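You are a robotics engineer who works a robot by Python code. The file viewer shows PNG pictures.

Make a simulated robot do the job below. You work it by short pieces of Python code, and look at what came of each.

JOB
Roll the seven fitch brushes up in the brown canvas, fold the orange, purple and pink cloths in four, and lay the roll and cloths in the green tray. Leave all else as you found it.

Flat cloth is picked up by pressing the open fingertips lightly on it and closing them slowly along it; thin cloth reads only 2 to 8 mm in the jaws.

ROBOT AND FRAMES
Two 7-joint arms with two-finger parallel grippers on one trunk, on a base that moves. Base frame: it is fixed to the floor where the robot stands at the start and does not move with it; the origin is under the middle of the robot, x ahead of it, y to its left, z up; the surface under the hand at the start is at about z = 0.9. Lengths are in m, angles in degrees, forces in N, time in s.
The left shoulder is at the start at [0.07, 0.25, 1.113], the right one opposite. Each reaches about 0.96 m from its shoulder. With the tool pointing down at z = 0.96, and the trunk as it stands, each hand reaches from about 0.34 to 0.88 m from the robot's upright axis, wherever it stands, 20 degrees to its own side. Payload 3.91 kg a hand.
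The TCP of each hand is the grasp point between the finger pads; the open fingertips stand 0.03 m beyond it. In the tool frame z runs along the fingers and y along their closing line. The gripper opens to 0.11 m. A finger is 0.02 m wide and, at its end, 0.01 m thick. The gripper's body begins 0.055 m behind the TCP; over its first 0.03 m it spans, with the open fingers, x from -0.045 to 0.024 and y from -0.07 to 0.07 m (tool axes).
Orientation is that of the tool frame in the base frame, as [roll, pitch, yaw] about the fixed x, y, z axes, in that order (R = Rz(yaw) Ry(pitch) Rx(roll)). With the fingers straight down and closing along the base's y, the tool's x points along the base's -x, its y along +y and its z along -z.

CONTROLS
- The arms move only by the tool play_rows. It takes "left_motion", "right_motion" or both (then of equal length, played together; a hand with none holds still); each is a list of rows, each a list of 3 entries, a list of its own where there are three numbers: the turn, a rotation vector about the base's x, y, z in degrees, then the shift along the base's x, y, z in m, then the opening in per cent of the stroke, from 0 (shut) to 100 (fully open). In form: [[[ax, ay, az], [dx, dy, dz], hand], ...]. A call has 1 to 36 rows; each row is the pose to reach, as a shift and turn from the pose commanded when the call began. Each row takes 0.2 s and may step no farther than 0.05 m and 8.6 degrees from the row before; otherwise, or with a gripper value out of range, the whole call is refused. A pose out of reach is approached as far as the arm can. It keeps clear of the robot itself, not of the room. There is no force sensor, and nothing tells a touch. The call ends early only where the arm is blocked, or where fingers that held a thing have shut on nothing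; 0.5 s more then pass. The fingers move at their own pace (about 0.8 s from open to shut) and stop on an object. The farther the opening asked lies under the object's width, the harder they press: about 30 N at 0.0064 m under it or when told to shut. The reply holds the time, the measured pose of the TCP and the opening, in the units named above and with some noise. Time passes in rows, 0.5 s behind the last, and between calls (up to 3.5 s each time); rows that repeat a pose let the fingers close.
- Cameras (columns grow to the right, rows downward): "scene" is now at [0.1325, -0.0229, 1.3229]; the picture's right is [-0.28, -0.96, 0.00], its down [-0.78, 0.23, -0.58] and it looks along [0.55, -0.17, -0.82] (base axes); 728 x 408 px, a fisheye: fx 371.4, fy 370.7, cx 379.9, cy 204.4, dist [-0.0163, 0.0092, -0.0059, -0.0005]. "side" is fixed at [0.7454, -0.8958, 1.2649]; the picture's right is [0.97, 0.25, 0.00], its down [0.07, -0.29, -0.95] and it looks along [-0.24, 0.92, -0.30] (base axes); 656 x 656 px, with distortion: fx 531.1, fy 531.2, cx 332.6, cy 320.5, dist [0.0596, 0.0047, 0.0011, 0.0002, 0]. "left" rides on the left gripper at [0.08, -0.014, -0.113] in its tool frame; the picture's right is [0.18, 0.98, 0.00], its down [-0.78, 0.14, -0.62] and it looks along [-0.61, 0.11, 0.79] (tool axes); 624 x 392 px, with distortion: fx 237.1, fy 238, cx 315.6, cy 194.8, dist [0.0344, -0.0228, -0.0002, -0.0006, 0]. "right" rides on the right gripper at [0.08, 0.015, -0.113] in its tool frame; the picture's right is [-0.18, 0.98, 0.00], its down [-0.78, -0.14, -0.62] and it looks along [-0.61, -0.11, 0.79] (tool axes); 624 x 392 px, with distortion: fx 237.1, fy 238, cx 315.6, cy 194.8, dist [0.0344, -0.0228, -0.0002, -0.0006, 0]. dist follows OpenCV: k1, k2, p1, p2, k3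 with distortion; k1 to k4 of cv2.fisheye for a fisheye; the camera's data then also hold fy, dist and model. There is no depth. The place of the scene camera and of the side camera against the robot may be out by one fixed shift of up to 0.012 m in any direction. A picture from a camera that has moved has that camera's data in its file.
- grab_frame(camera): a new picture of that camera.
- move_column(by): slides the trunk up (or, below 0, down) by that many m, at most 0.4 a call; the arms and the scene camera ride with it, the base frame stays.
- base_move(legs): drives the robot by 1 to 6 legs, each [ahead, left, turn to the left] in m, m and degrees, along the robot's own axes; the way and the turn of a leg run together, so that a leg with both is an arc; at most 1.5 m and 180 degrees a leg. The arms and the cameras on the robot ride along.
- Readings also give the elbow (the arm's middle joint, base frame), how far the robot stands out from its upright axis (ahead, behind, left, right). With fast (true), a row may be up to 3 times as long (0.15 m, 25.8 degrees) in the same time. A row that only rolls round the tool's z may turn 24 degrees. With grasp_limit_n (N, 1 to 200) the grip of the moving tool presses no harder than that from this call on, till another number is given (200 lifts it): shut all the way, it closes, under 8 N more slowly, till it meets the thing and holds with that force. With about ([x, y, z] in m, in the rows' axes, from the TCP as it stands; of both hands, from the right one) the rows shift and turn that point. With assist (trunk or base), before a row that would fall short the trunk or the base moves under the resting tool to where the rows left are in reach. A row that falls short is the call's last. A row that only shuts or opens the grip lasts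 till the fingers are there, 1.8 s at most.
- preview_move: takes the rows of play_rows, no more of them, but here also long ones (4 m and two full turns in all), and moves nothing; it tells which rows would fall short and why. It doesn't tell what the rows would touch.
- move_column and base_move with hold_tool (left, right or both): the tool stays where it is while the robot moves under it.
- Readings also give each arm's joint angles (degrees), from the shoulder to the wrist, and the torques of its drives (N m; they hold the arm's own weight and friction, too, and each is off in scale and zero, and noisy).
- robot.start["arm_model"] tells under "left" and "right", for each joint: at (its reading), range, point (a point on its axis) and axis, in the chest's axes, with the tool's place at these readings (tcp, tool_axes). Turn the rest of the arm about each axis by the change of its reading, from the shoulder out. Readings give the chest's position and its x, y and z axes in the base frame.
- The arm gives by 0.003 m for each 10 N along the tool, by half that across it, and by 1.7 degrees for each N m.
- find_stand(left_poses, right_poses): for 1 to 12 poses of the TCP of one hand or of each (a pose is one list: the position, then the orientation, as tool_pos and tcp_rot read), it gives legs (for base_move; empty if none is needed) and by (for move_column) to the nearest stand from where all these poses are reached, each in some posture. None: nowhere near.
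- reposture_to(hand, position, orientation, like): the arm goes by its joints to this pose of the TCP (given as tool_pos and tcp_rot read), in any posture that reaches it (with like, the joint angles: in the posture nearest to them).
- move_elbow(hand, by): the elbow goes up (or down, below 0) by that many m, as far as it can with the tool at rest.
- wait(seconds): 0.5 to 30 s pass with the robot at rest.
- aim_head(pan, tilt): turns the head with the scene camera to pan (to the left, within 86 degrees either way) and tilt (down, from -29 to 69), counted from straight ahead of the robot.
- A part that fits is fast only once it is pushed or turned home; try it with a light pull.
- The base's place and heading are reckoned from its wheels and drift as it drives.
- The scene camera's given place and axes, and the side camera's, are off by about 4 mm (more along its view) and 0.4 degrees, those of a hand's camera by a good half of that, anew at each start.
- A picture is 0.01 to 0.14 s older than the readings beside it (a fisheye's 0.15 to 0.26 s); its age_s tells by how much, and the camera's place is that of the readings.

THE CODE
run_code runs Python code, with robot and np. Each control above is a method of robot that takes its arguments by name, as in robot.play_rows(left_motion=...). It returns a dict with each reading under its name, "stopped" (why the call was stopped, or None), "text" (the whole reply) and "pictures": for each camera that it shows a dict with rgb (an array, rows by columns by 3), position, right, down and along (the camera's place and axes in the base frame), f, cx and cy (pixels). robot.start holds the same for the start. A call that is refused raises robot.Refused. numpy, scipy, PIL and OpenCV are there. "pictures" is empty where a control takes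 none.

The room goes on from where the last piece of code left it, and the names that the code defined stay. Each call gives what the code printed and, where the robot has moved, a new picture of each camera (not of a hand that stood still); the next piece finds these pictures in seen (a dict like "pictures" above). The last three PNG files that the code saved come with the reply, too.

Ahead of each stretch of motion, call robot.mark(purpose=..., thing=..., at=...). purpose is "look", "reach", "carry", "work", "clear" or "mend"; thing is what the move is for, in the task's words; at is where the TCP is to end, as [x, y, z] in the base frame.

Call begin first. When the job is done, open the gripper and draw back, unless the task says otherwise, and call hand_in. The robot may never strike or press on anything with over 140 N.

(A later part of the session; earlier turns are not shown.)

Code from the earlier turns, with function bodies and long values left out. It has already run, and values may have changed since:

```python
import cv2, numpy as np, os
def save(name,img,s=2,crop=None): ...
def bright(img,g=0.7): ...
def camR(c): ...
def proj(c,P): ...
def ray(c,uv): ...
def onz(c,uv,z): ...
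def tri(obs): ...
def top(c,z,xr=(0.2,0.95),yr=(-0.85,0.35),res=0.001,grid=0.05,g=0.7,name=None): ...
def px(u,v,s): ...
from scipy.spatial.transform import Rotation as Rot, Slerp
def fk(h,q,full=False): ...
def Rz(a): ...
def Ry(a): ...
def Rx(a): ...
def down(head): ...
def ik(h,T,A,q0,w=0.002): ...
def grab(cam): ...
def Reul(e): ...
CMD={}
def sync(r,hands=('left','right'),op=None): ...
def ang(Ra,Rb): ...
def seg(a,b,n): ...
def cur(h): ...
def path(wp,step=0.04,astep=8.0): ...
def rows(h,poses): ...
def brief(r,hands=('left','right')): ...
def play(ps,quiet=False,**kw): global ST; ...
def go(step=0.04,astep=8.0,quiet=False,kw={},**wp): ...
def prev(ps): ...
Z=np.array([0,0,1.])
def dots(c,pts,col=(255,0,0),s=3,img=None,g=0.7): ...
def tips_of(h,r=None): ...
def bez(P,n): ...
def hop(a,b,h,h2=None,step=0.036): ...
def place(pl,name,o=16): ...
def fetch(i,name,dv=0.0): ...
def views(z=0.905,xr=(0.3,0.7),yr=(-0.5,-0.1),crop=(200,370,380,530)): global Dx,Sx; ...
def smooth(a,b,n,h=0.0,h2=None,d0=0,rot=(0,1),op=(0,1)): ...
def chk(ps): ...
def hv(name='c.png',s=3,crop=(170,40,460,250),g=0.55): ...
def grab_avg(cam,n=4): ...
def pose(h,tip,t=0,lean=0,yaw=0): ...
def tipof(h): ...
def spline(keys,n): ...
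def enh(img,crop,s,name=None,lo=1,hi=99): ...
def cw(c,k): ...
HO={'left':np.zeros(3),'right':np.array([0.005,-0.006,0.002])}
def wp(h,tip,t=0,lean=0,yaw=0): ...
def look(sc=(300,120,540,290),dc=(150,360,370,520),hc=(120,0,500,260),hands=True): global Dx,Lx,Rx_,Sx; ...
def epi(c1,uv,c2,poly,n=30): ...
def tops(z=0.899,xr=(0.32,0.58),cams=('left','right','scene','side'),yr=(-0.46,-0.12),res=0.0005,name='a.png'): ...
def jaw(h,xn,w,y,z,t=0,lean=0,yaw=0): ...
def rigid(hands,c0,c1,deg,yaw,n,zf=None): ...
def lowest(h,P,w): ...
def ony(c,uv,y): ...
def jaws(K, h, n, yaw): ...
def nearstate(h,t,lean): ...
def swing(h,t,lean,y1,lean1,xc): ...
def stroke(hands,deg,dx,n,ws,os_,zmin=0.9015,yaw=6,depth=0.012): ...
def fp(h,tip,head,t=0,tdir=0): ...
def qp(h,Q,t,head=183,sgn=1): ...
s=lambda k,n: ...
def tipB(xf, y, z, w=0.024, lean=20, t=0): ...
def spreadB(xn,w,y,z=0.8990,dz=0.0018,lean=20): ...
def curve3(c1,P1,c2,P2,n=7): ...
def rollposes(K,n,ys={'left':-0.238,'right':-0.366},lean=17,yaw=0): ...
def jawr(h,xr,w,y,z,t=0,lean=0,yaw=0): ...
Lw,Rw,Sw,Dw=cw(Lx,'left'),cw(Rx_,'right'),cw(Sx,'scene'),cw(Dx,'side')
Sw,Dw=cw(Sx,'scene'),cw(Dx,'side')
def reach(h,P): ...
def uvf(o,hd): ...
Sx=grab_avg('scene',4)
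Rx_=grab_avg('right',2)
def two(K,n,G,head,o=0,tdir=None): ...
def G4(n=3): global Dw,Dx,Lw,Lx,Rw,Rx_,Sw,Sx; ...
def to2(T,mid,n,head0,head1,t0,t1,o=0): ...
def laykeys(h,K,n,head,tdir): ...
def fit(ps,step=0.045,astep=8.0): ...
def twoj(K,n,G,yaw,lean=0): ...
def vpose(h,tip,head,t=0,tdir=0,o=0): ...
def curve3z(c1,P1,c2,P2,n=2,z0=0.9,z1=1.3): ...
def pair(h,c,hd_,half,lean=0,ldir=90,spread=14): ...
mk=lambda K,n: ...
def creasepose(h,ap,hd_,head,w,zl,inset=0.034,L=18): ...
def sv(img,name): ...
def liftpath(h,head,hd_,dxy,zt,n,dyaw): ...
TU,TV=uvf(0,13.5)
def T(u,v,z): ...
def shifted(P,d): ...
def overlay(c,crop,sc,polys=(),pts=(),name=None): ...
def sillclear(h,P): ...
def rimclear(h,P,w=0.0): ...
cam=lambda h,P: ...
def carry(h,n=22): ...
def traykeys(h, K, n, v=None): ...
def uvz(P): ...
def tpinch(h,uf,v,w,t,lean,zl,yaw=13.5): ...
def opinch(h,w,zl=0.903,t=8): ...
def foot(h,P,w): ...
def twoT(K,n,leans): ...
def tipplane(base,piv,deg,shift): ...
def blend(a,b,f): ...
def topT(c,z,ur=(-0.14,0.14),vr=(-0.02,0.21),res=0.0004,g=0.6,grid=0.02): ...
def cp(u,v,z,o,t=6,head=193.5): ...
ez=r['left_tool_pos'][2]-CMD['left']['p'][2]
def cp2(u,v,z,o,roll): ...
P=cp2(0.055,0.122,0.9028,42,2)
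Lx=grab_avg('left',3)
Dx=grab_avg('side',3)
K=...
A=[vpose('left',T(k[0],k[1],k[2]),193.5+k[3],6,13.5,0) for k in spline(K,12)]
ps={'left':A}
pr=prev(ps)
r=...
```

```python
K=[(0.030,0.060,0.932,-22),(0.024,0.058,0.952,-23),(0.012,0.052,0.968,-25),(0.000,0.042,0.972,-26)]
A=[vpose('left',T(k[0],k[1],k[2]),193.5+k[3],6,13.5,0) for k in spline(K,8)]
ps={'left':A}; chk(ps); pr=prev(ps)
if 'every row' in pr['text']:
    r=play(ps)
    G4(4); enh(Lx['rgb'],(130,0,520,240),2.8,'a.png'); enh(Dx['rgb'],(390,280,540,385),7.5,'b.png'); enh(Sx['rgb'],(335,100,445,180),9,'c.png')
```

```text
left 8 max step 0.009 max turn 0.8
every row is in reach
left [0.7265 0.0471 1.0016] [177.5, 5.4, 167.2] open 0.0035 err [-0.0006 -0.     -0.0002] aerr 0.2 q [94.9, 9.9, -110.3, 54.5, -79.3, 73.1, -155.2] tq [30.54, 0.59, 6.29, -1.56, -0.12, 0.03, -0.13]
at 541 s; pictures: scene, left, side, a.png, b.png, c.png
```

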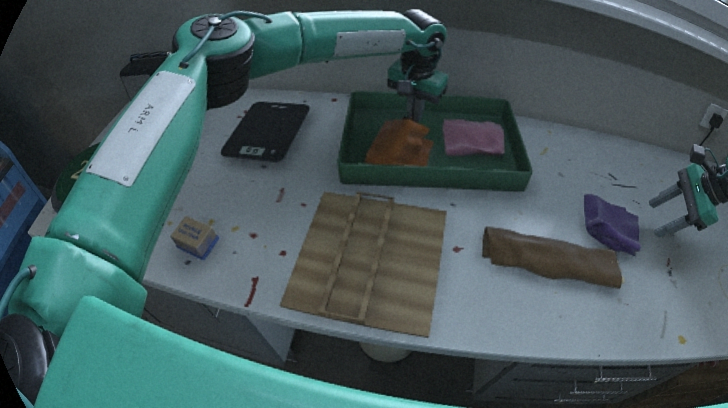

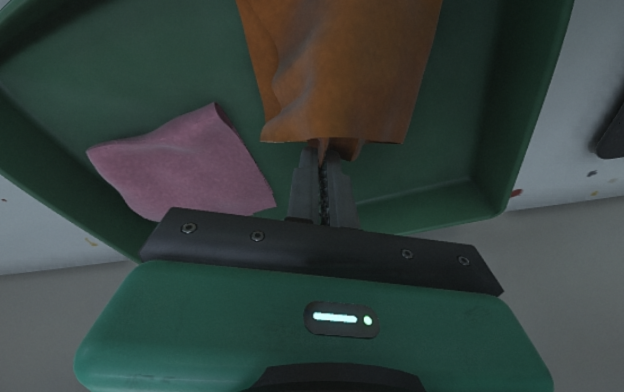

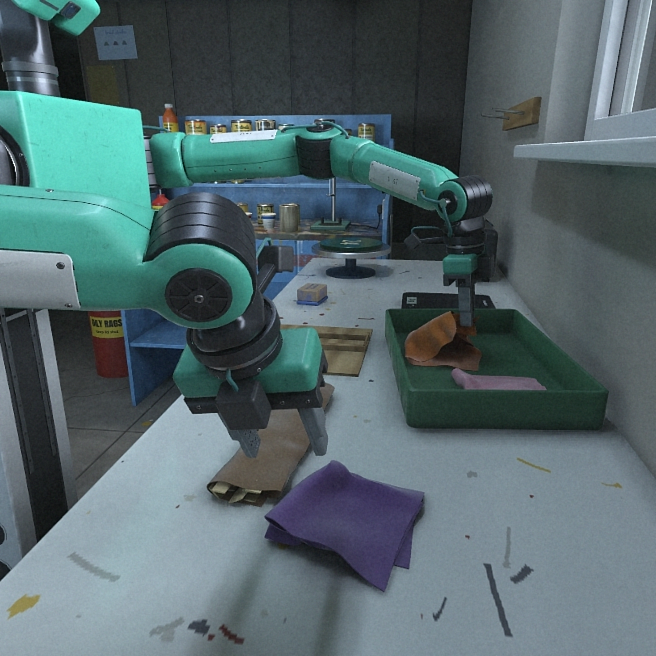

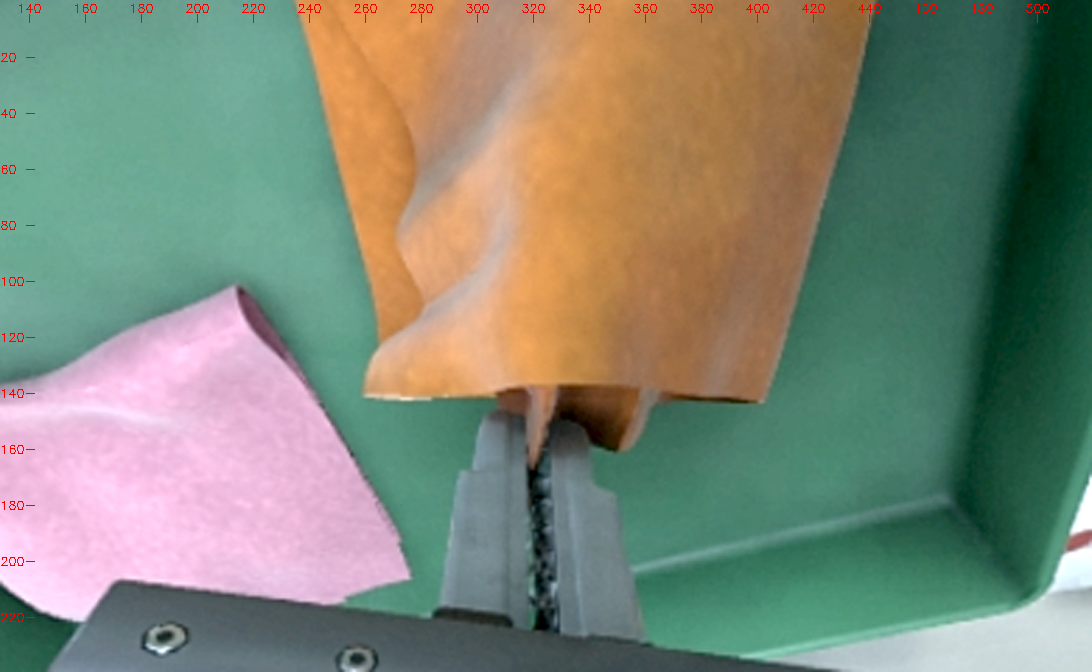

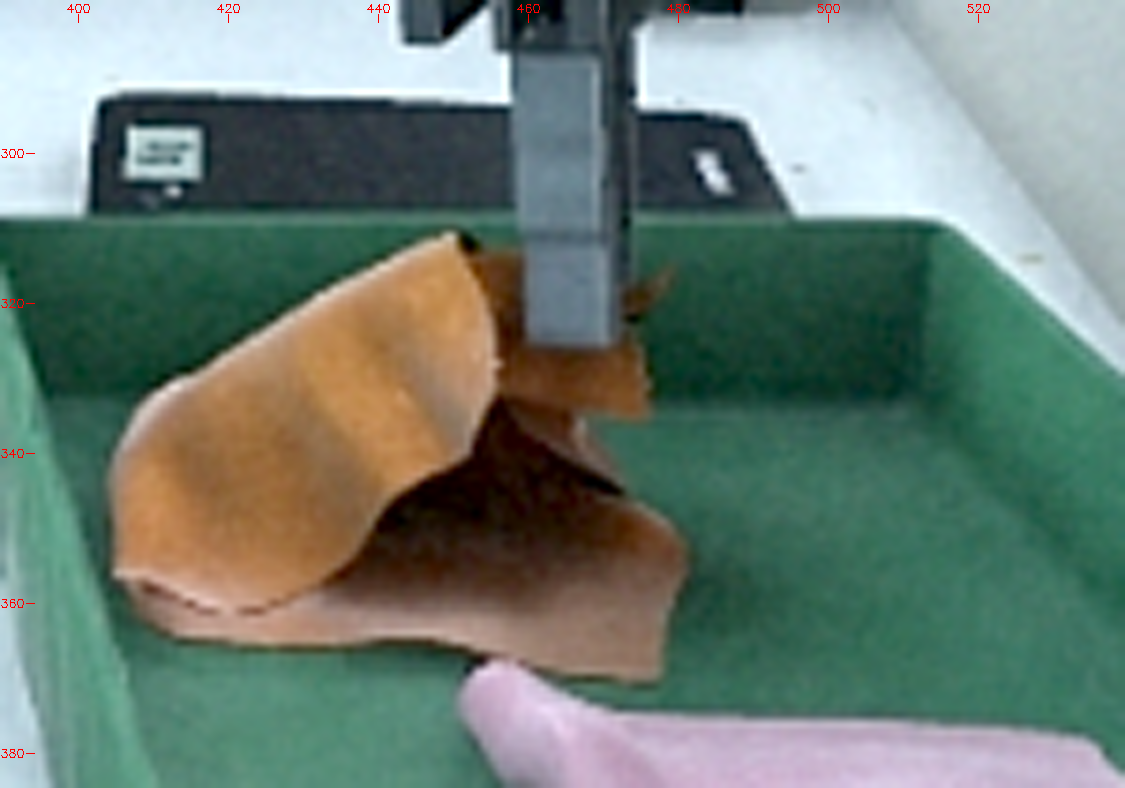

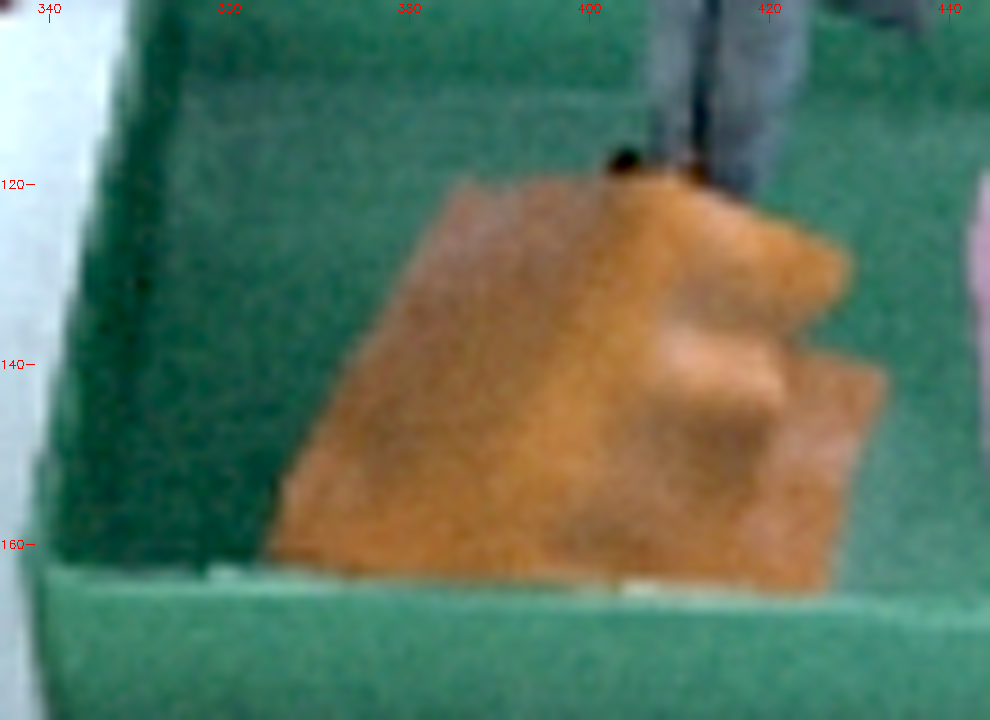

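```python
K=[(0.000,0.042,0.972,-26),(0.004,0.029,0.958,-26),(0.006,0.024,0.944,-25),(0.011,0.032,0.926,-22),(0.016,0.043,0.909,-18)]
A=[vpose('left',T(k[0],k[1],k[2]),193.5+k[3],6,13.5,0) for k in spline(K,10)]
_,vv=uvf(0,13.5-18); p0=T(0.016,0.043,0)
A+=[vpose('left',p0-vv*(w/2)+Z*z,175.5,6,13.5,w/0.11*100) for w,z in ((0.012,0.909),(0.022,0.909),(0.032,0.9095),(0.042,0.911))]
uu,_=uvf(0,13.5-18)
A+=[vpose('left',p0-vv*0.021+uu*du+Z*z,175.5,6,13.5,40) for du,z in ((0.008,0.922),(0.014,0.945),(0.014,0.97))]
ps={'left':A}; chk(ps); pr=prev(ps)
if 'every row' in pr['text']:
    robot.mark(purpose='mend',thing='orange cloth: set its inner corners down in line',at=[float(x) for x in A[9][0]])
    r=play(ps)
    G4(4); enh(Lx['rgb'],(130,0,520,240),2.8,'a.png'); enh(Dx['rgb'],(390,280,540,385),7.5,'b.png'); enh(Sx['rgb'],(335,100,445,180),9,'c.png')
```

```text
left 17 max step 0.025 max turn 1.7
every row is in reach
left [0.7549 0.0296 1.0002] [178.4, 5.5, 175.6] open 0.0447 err [ 0.0001 -0.0002  0.0004] aerr 0.4 q [92.4, 3.3, -108.6, 41.7, -78.6, 75.2, -152.6] tq [31.28, 0.69, 3.98, -1.29, -0.11, 0.04, 0.02]
at 545 s; pictures: scene, left, side, a.png, b.png, c.png
```

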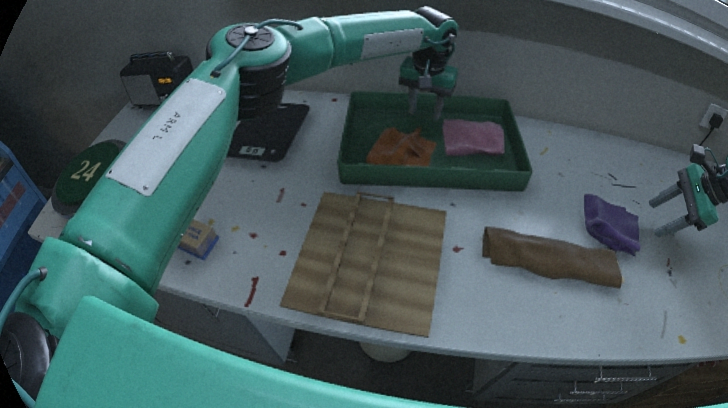

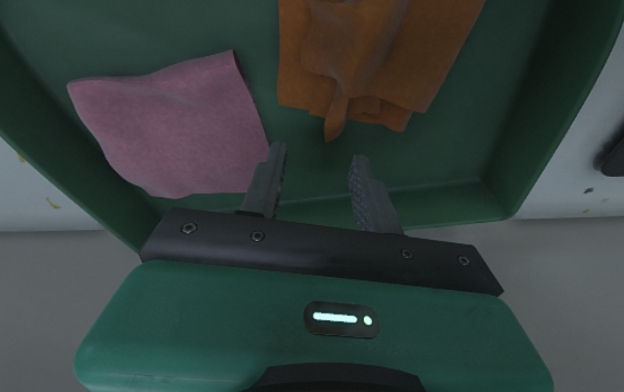

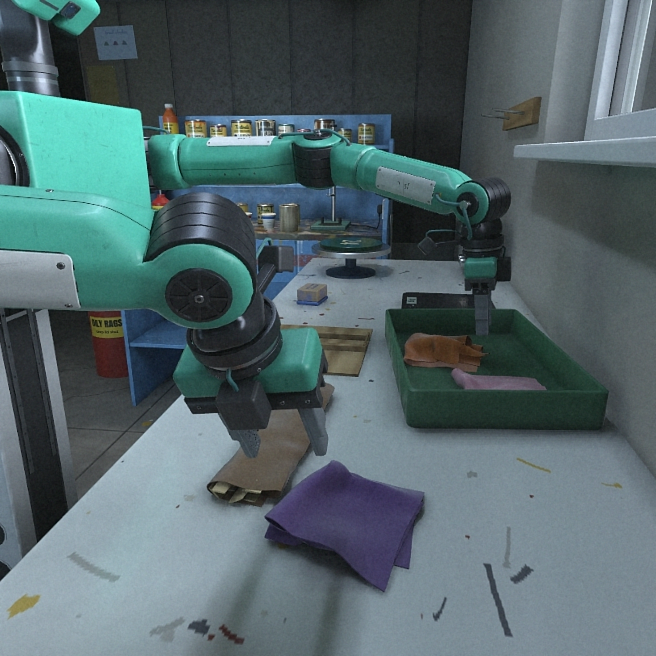

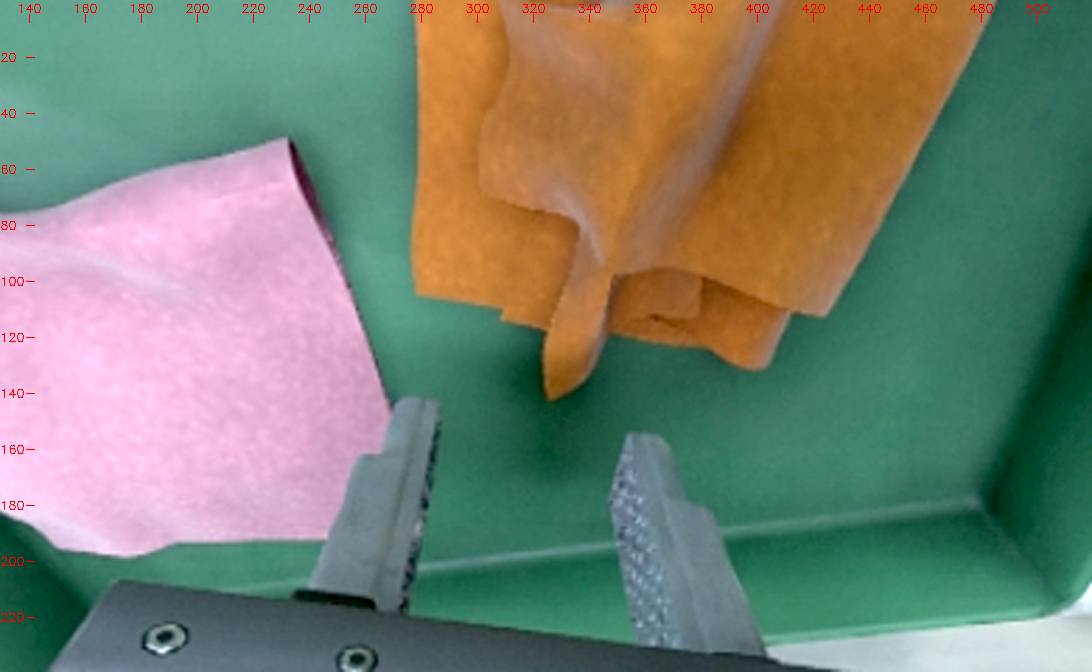

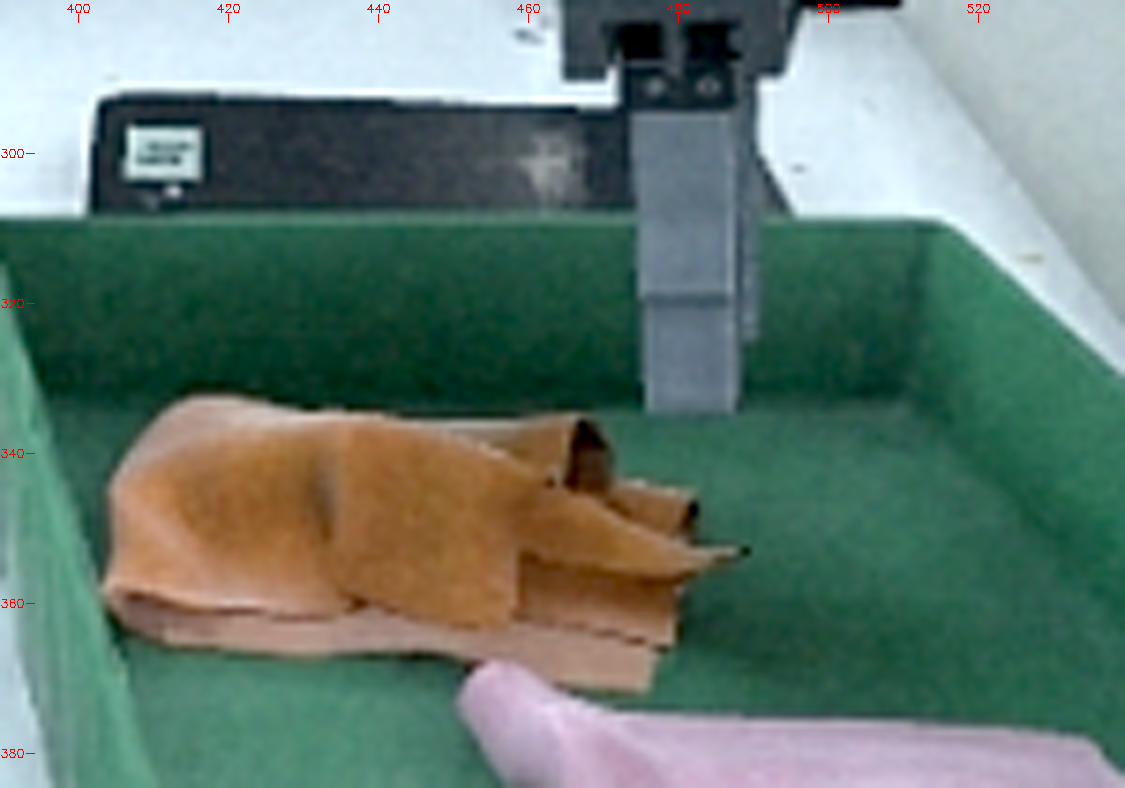

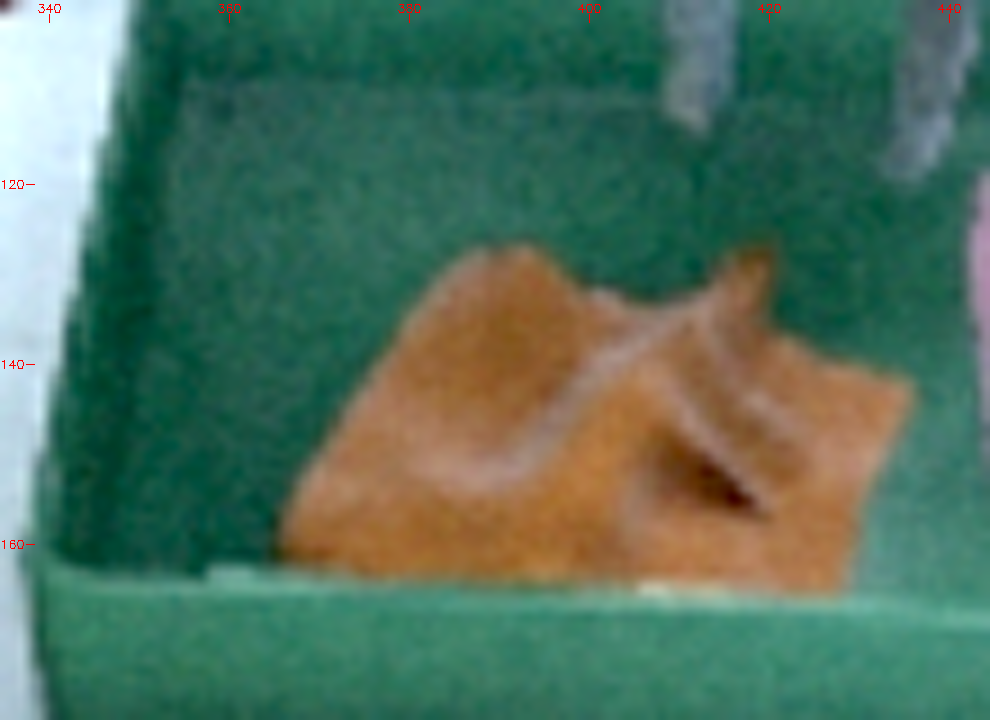

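```python
G4(10)
sv(np.hstack([topT(Lw,0.908,ur=(-0.14,0.08),vr=(-0.06,0.18),res=0.00035),topT(Sw,0.908,ur=(-0.14,0.08),vr=(-0.06,0.18),res=0.00035)]),'a.png')
enh(Lx['rgb'],(260,0,490,160),5,'b.png'); enh(Dx['rgb'],(395,322,500,380),11,'c.png')
for nm,obs in {'c1':[(Lw,(301,68)),(Dw,(457,363)),(Sw,(420,157))],'c2':[(Lw,(325,143)),(Dw,(489,353)),(Sw,(420,127))],'c3':[(Lw,(308,114)),(Dw,(479,366))],'c4':[(Lw,(277,105)),(Dw,(477,371)),(Sw,(436,142))],'top fc':[(Lw,(422,112)),(Dw,(467,336)),(Sw,(390,127))],'bot fc':[(Lw,(402,130)),(Dw,(482,346))],'ridge end':[(Lw,(347,97)),(Dw,(464,344))]}.items():
    p,e=tri([(c,np.array(a,float)) for c,a in obs]); print(nm,uvz(p),e)
```

```text
c1 [-0.02   0.02   0.894] [0.0087, 0.0102, 0.0149]
c2 [0.04  0.026 0.92 ] [0.0011, 0.002, 0.0024]
c3 [0.021 0.013 0.901] [0.0006, 0.0006]
c4 [ 0.01  -0.012  0.901] [0.0011, 0.0026, 0.0018]
top fc [0.018 0.099 0.929] [0.0027, 0.001, 0.0022]
bot fc [0.046 0.096 0.909] [0.0017, 0.0017]
ridge end [-0.001  0.045  0.931] [0.0011, 0.0011]
at 545 s; pictures: a.png, b.png, c.png
```

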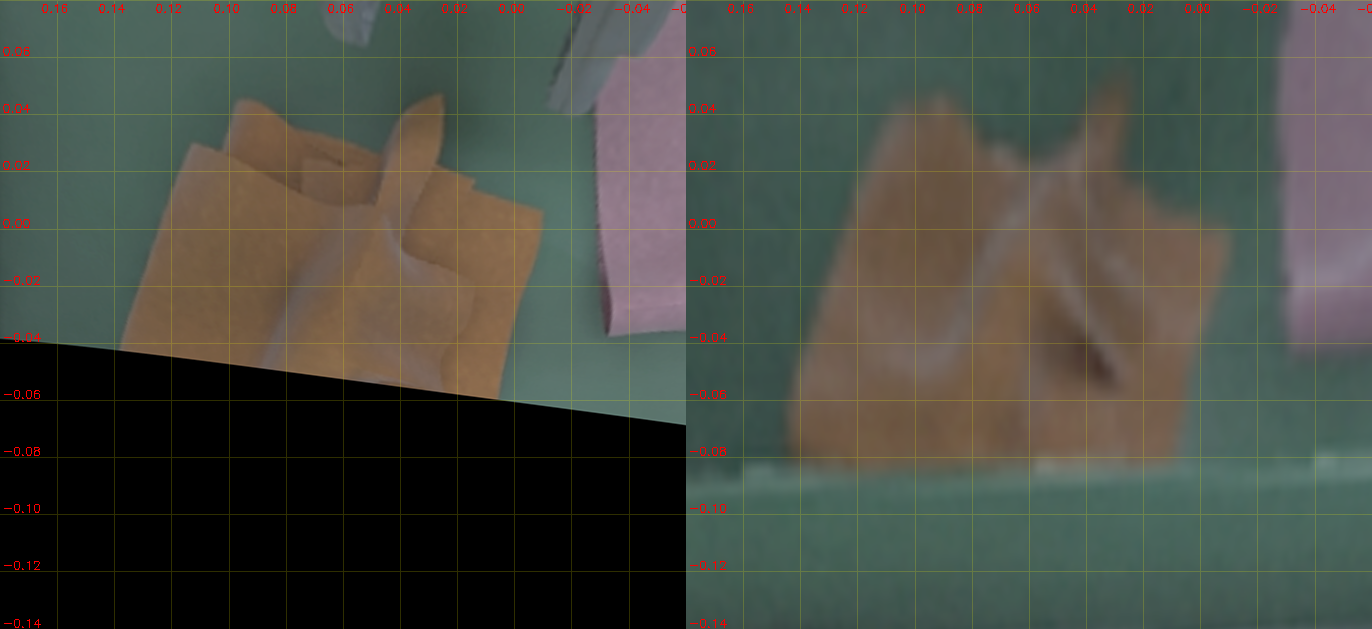

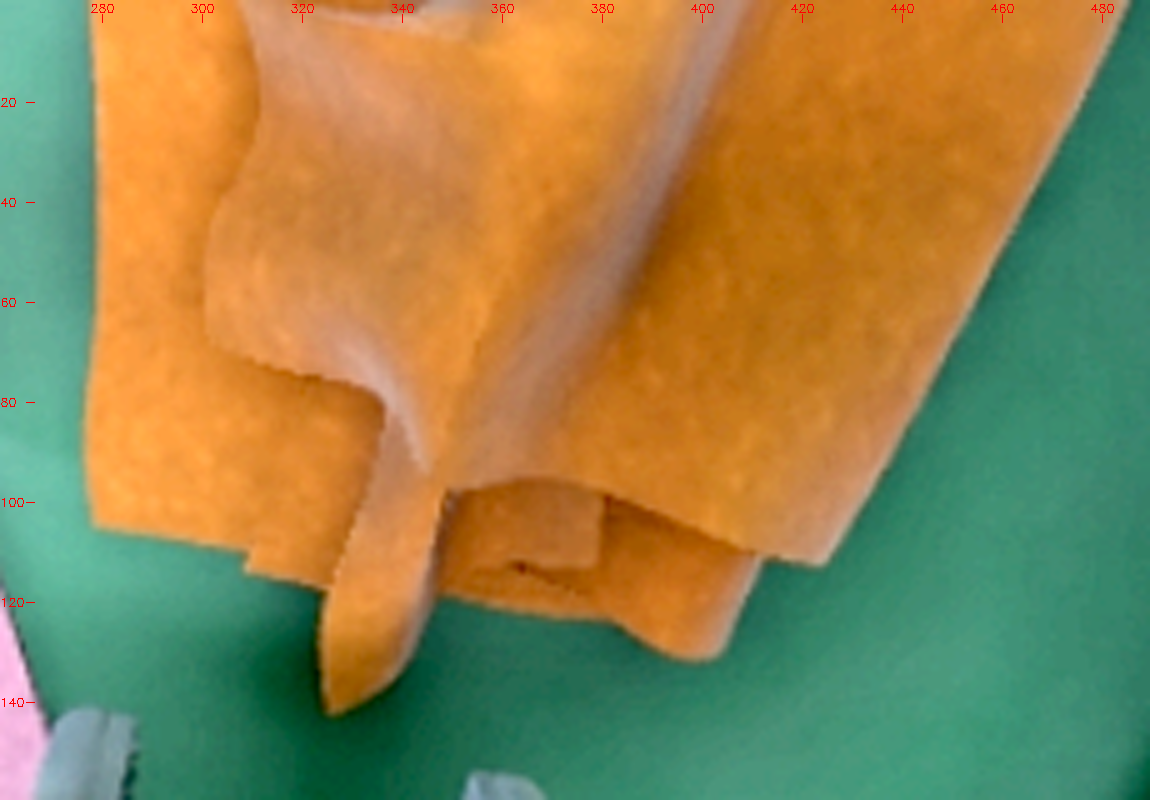

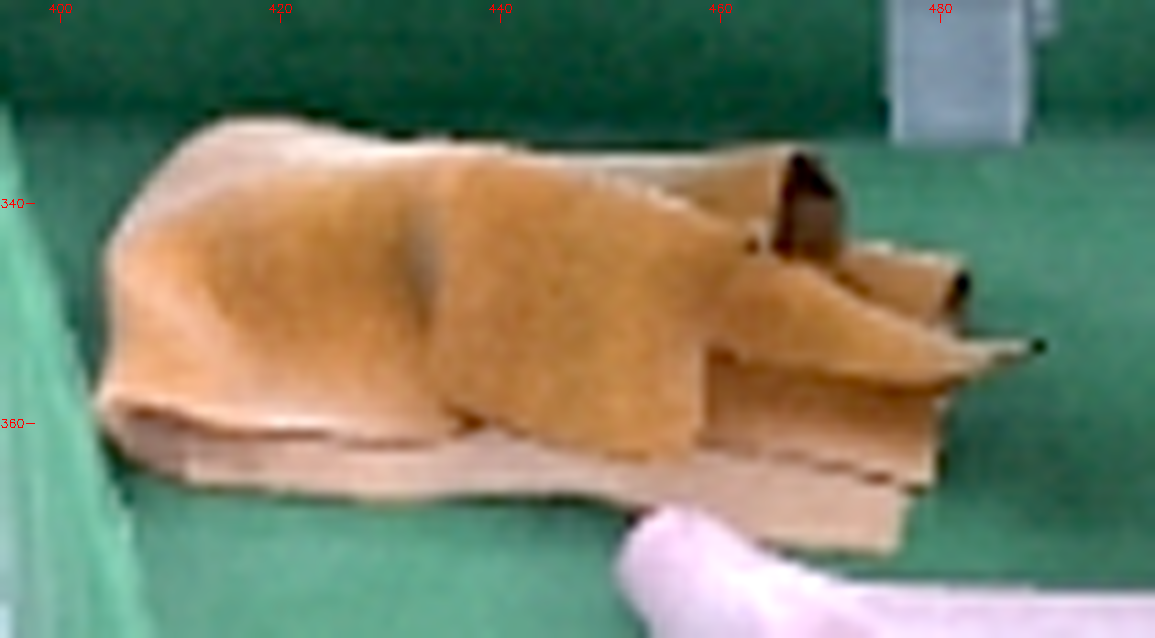

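```python
tops(z=0.905,xr=(0.44,0.74),yr=(-0.57,-0.33),res=0.0004,cams=('right','side'),name='a.png')
enh(Rx_['rgb'],(240,10,440,200),5,'b.png'); enh(Dx['rgb'],(200,445,440,600),5,'c.png')
for nm,obs in {'near-right':[(Rw,(287,166)),(Dw,(265,538))],'far-right':[(Rw,(400,181)),(Dw,(384,590))],'far-right2':[(Rw,(414,152)),(Dw,(410,567))],'far-left':[(Rw,(420,37)),(Dw,(425,492))],'corner':[(Rw,(316,33)),(Dw,(335,461))]}.items():
    p,e=tri([(c,np.array(a,float)) for c,a in obs]); print(nm,p.round(3),e)
```

```text
near-right [ 0.55  -0.486  0.901] [0.0012, 0.0012]
far-right [ 0.675 -0.515  0.897] [0.0013, 0.0013]
far-right2 [ 0.693 -0.483  0.897] [0.0001, 0.0001]
far-left [ 0.697 -0.368  0.899] [0.0003, 0.0003]
corner [ 0.59  -0.366  0.92 ] [0.0016, 0.0016]
at 545 s; pictures: a.png, b.png, c.png
```

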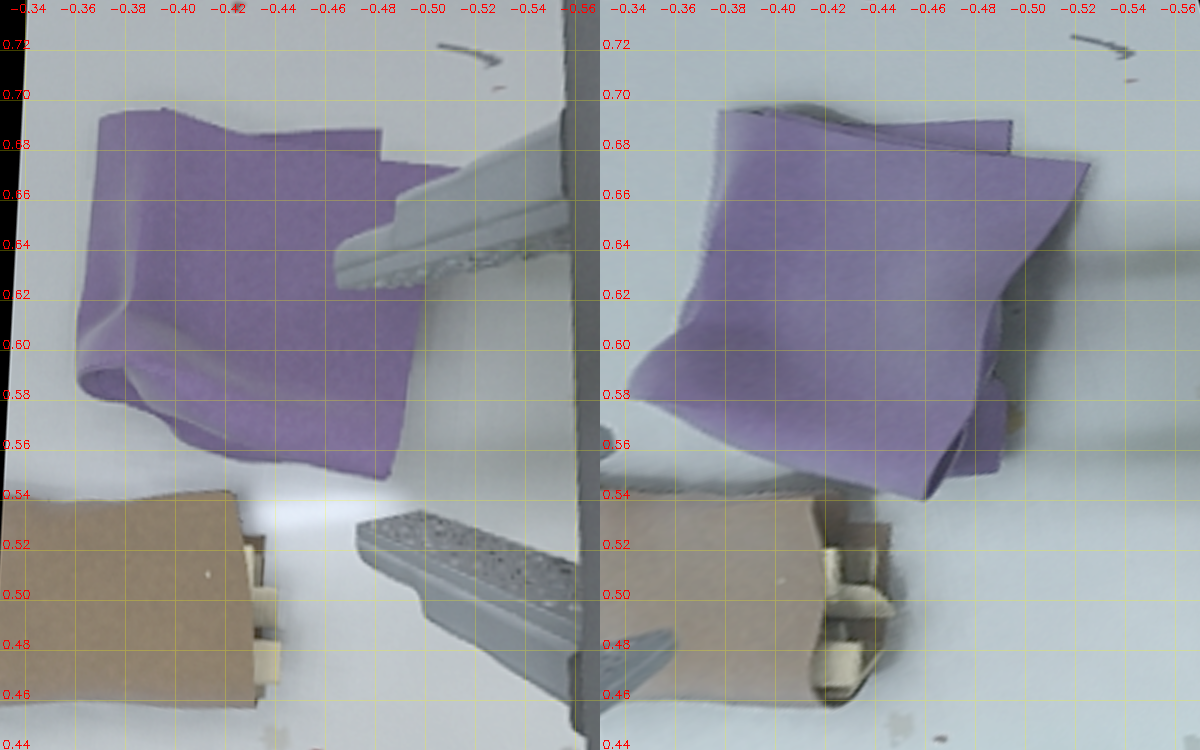

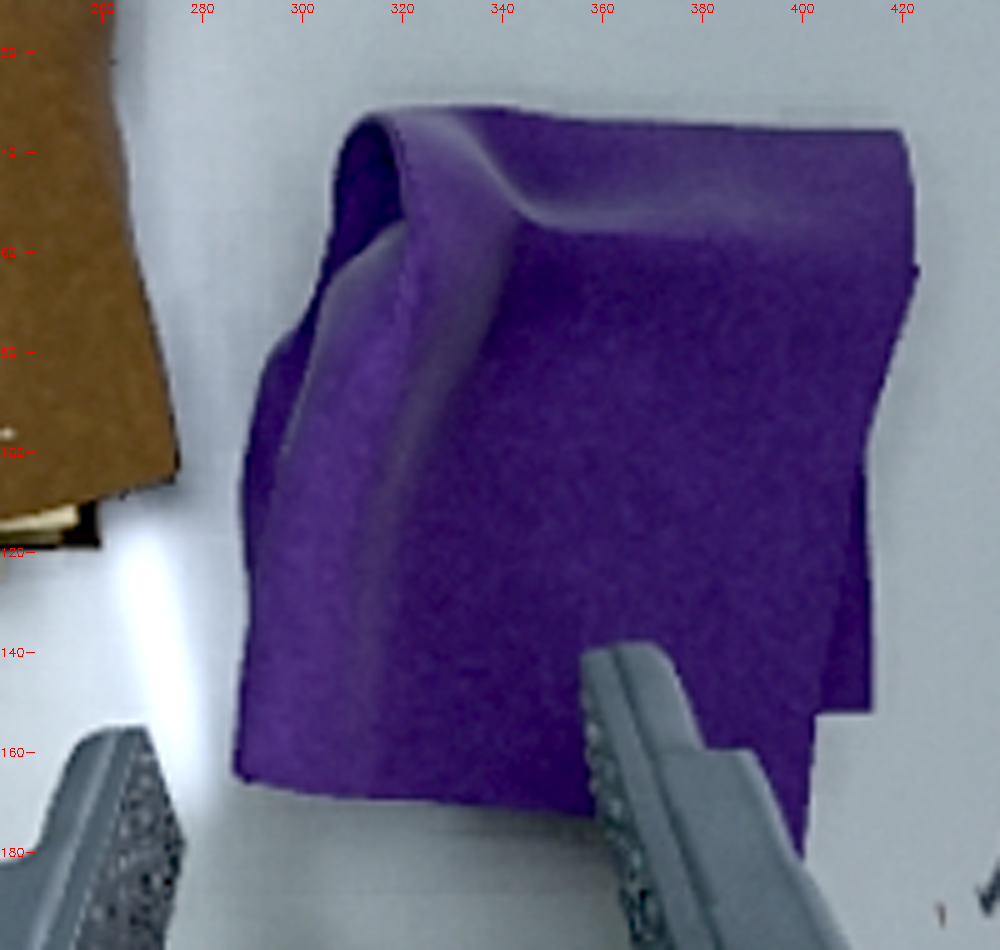

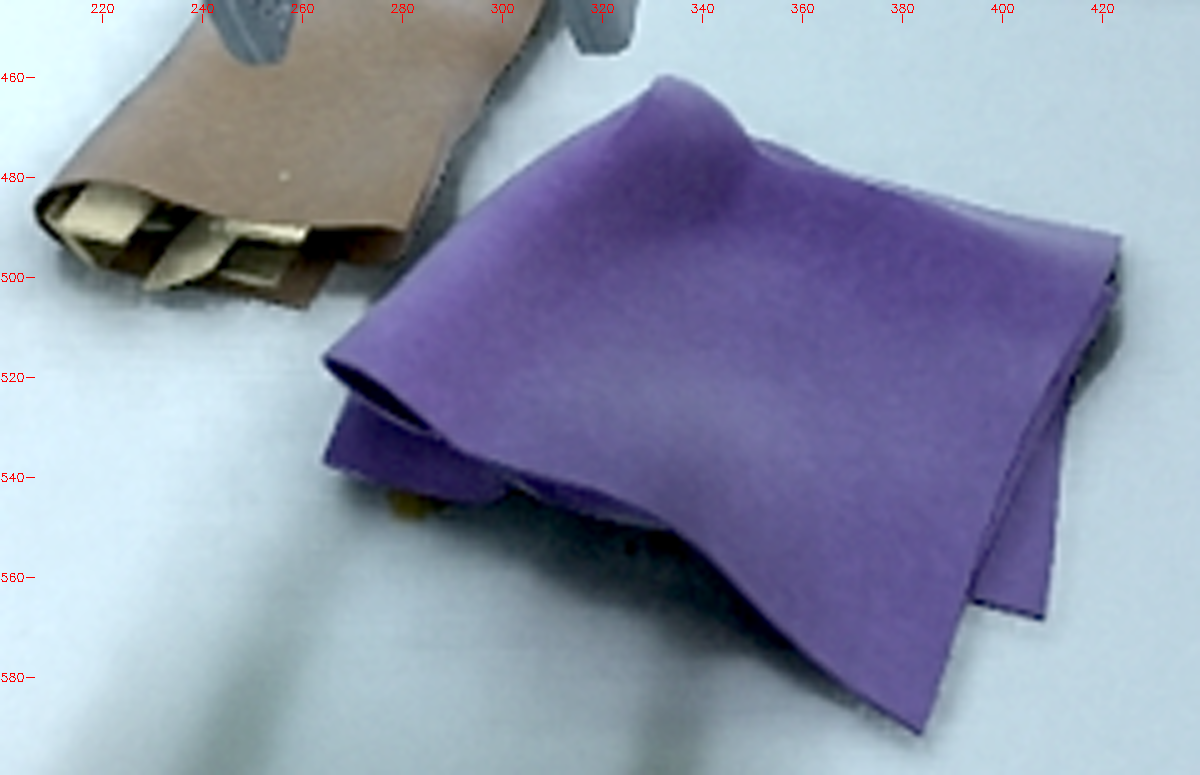

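```python
def wpinch(h,xf,y,w,t,lean,zl,yaw):
    uu,_=uvf(0,yaw); _,R=pose(h,[0,0,0],t,lean,yaw); cdir=R[:,1]*np.sign(R[:,1]@uu)
    tip=np.array([xf,y,0.92])-cdir*w/2
    P=wp(h,tip,t,lean,yaw)+(w/0.11*100,)
    lo=min((P[0]-HO[h]+P[1]@np.array([sx*0.01,sy*(w/2+0.01),0.03]))[2] for sx in(-1,1) for sy in(-1,1))
    return (P[0]+Z*(zl-lo),P[1],P[2])
PP={'left':(0.607,-0.399,26,0.046),'right':(0.589,-0.472,28,0.050)}
def ppinch(h,f=1,zl=0.8985): x,y,le,w=PP[h]; return wpinch(h,x,y,w*f,8,le,zl,-12)
tg={h:ppinch(h,1,0.935) for h in PP}
print(np.linalg.norm(cam('left',tg['left'])-cam('right',tg['right'])))
A=smooth(cur('left'),tg['left'],16,0.06,0.05,rot=(0.0,0.85))
B=[cur('right')]*8+smooth(cur('right'),tg['right'],8,0.0,0.02)
ps=fit({'left':A,'right':B}); chk(ps); pr=prev(ps)
cd=[round(float(np.linalg.norm(cam('left',a)-cam('right',b))),3) for a,b in zip(ps['left'],ps['right'])]; print(cd)
print(round(min(rimclear('left',P,0.046) for P in ps['left']),3),round(min(sillclear('left',P) for P in ps['left']),3))
for h in PP: print(reach(h,ppinch(h,0))[:200])
```

```text
0.06259227927170959
left 16 max step 0.040 max turn 6.3
right 16 max step 0.009 max turn 2.1
every row is in reach
[0.507, 0.488, 0.459, 0.426, 0.39, 0.352, 0.313, 0.274, 0.235, 0.198, 0.163, 0.132, 0.106, 0.083, 0.066, 0.063]
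0.043 0.036
left hand would fall short: row 1 (row 1: joint 2 at its end (1 is at the shoulder); short by 0.044 m and 8.0 degrees; no clear posture reaches the last pose from here; it does with the base 0.1 m ahe
every row is in reach
at 545 s; pictures: scene, side
```

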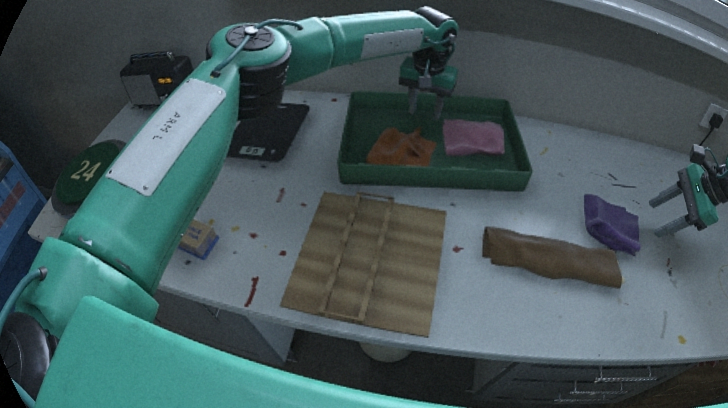

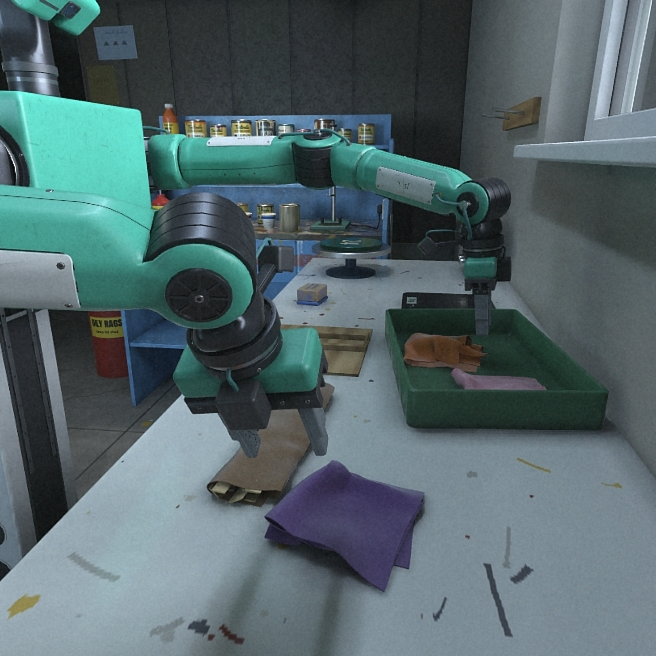

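```python
for t,LL,LR,yaw in [(16,26,28,-12),(16,31,23,-12),(20,28,26,-12),(20,32,22,-12),(16,31,23,-6),(24,30,24,-12)]:
    def pq(h,f,zl=0.8985):
        x,y,_,w=PP[h]; return wpinch(h,x,y,w*f,t,LL if h=='left' else LR,zl,yaw)
    A=smooth(cur('left'),pq('left',1,0.935),16,0.06,0.05,rot=(0.0,0.85))+[pq('left',1),pq('left',0.5),pq('left',0)]
    r_=robot.preview_move(left_motion=rows('left',A)); print(t,LL,LR,yaw,r_['text'][:260],lowest('left',pq('left',0),0))
```

```text
16 26 28 -12 every row is in reach [0.8985, 0.9481]
16 31 23 -12 every row is in reach [0.8985, 0.9435]
20 28 26 -12 every row is in reach [0.8985, 0.9408]
20 32 22 -12 every row is in reach [0.8985, 0.9371]
16 31 23 -6 every row is in reach [0.8985, 0.9435]
24 30 24 -12 every row is in reach [0.8985, 0.9332]
at 545 s; pictures: scene, side
```

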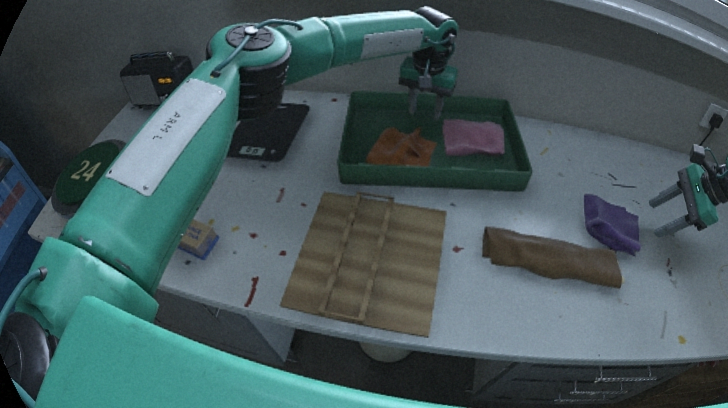

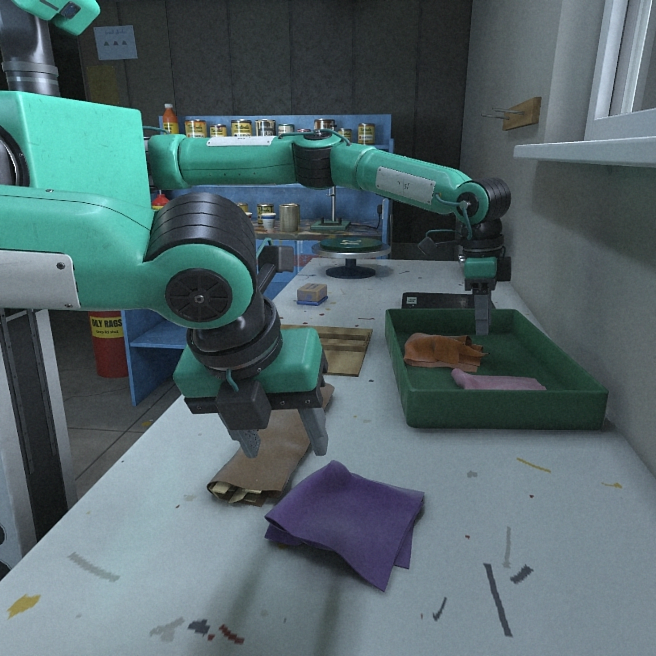

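```python
def ppinch(h,f=1,zl=0.8985): x,y,le,w=PP[h]; return wpinch(h,x,y,w*f,16,le,zl,-12)
tg={h:ppinch(h,1,0.932) for h in PP}
A=smooth(cur('left'),tg['left'],16,0.06,0.05,rot=(0.0,0.85))
B=[cur('right')]*6+smooth(cur('right'),tg['right'],10,0.0,0.02)
ps=fit({'left':A,'right':B}); chk(ps); pr=prev(ps)
cd=[round(float(np.linalg.norm(cam('left',a)-cam('right',b))),3) for a,b in zip(ps['left'],ps['right'])]; print(cd)
rc=min(rimclear('left',P,0.046) for P in ps['left']); print(rc,min(sillclear('left',P) for P in ps['left']))
if 'every row' in pr['text'] and min(cd)>0.058 and rc>0.015:
    robot.mark(purpose='reach',thing='folded purple cloth',at=[float(x) for x in ppinch('left')[0]])
    r=play(ps)
    G4(4)
    F=sum([foot(h,ppinch(h),PP[h][3]) for h in PP],[])
    a=overlay(Lw,(130,0,430,230),3,F); b=overlay(Rw,(200,0,500,230),3,F); sv(np.hstack([a,b]),'a.png'); overlay(Dw,(180,400,440,600),4,F,name='b.png')
```

```text
left 16 max step 0.040 max turn 6.3
right 16 max step 0.008 max turn 1.8
every row is in reach
[0.508, 0.49, 0.461, 0.429, 0.393, 0.356, 0.317, 0.277, 0.238, 0.2, 0.166, 0.134, 0.107, 0.084, 0.066, 0.063]
0.040685646848777283 0.03813387230223109
left [ 0.58   -0.3812  0.9709] [-162.4, -25.0, -109.5] open 0.0447 err [-0.0008 -0.0012 -0.0003] aerr 0.2 q [90.0, -20.3, -110.2, 54.7, -74.4, 43.4, -40.1] tq [25.44, 0.77, 6.13, -1.17, -0.09, -0.6, 0.0]
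right [ 0.5602 -0.4856  0.9731] [162.4, -26.9, 86.3] open 0.0498 err [-0.0002 -0.0003 -0.0005] aerr 0.4 q [81.4, 81.8, -96.7, 106.1, -81.1, 46.4, -58.5] tq [11.11, 3.61, 10.14, 0.84, 0.4, -0.51, -0.07]
at 549 s; pictures: scene, right, left, side, a.png, b.png
```

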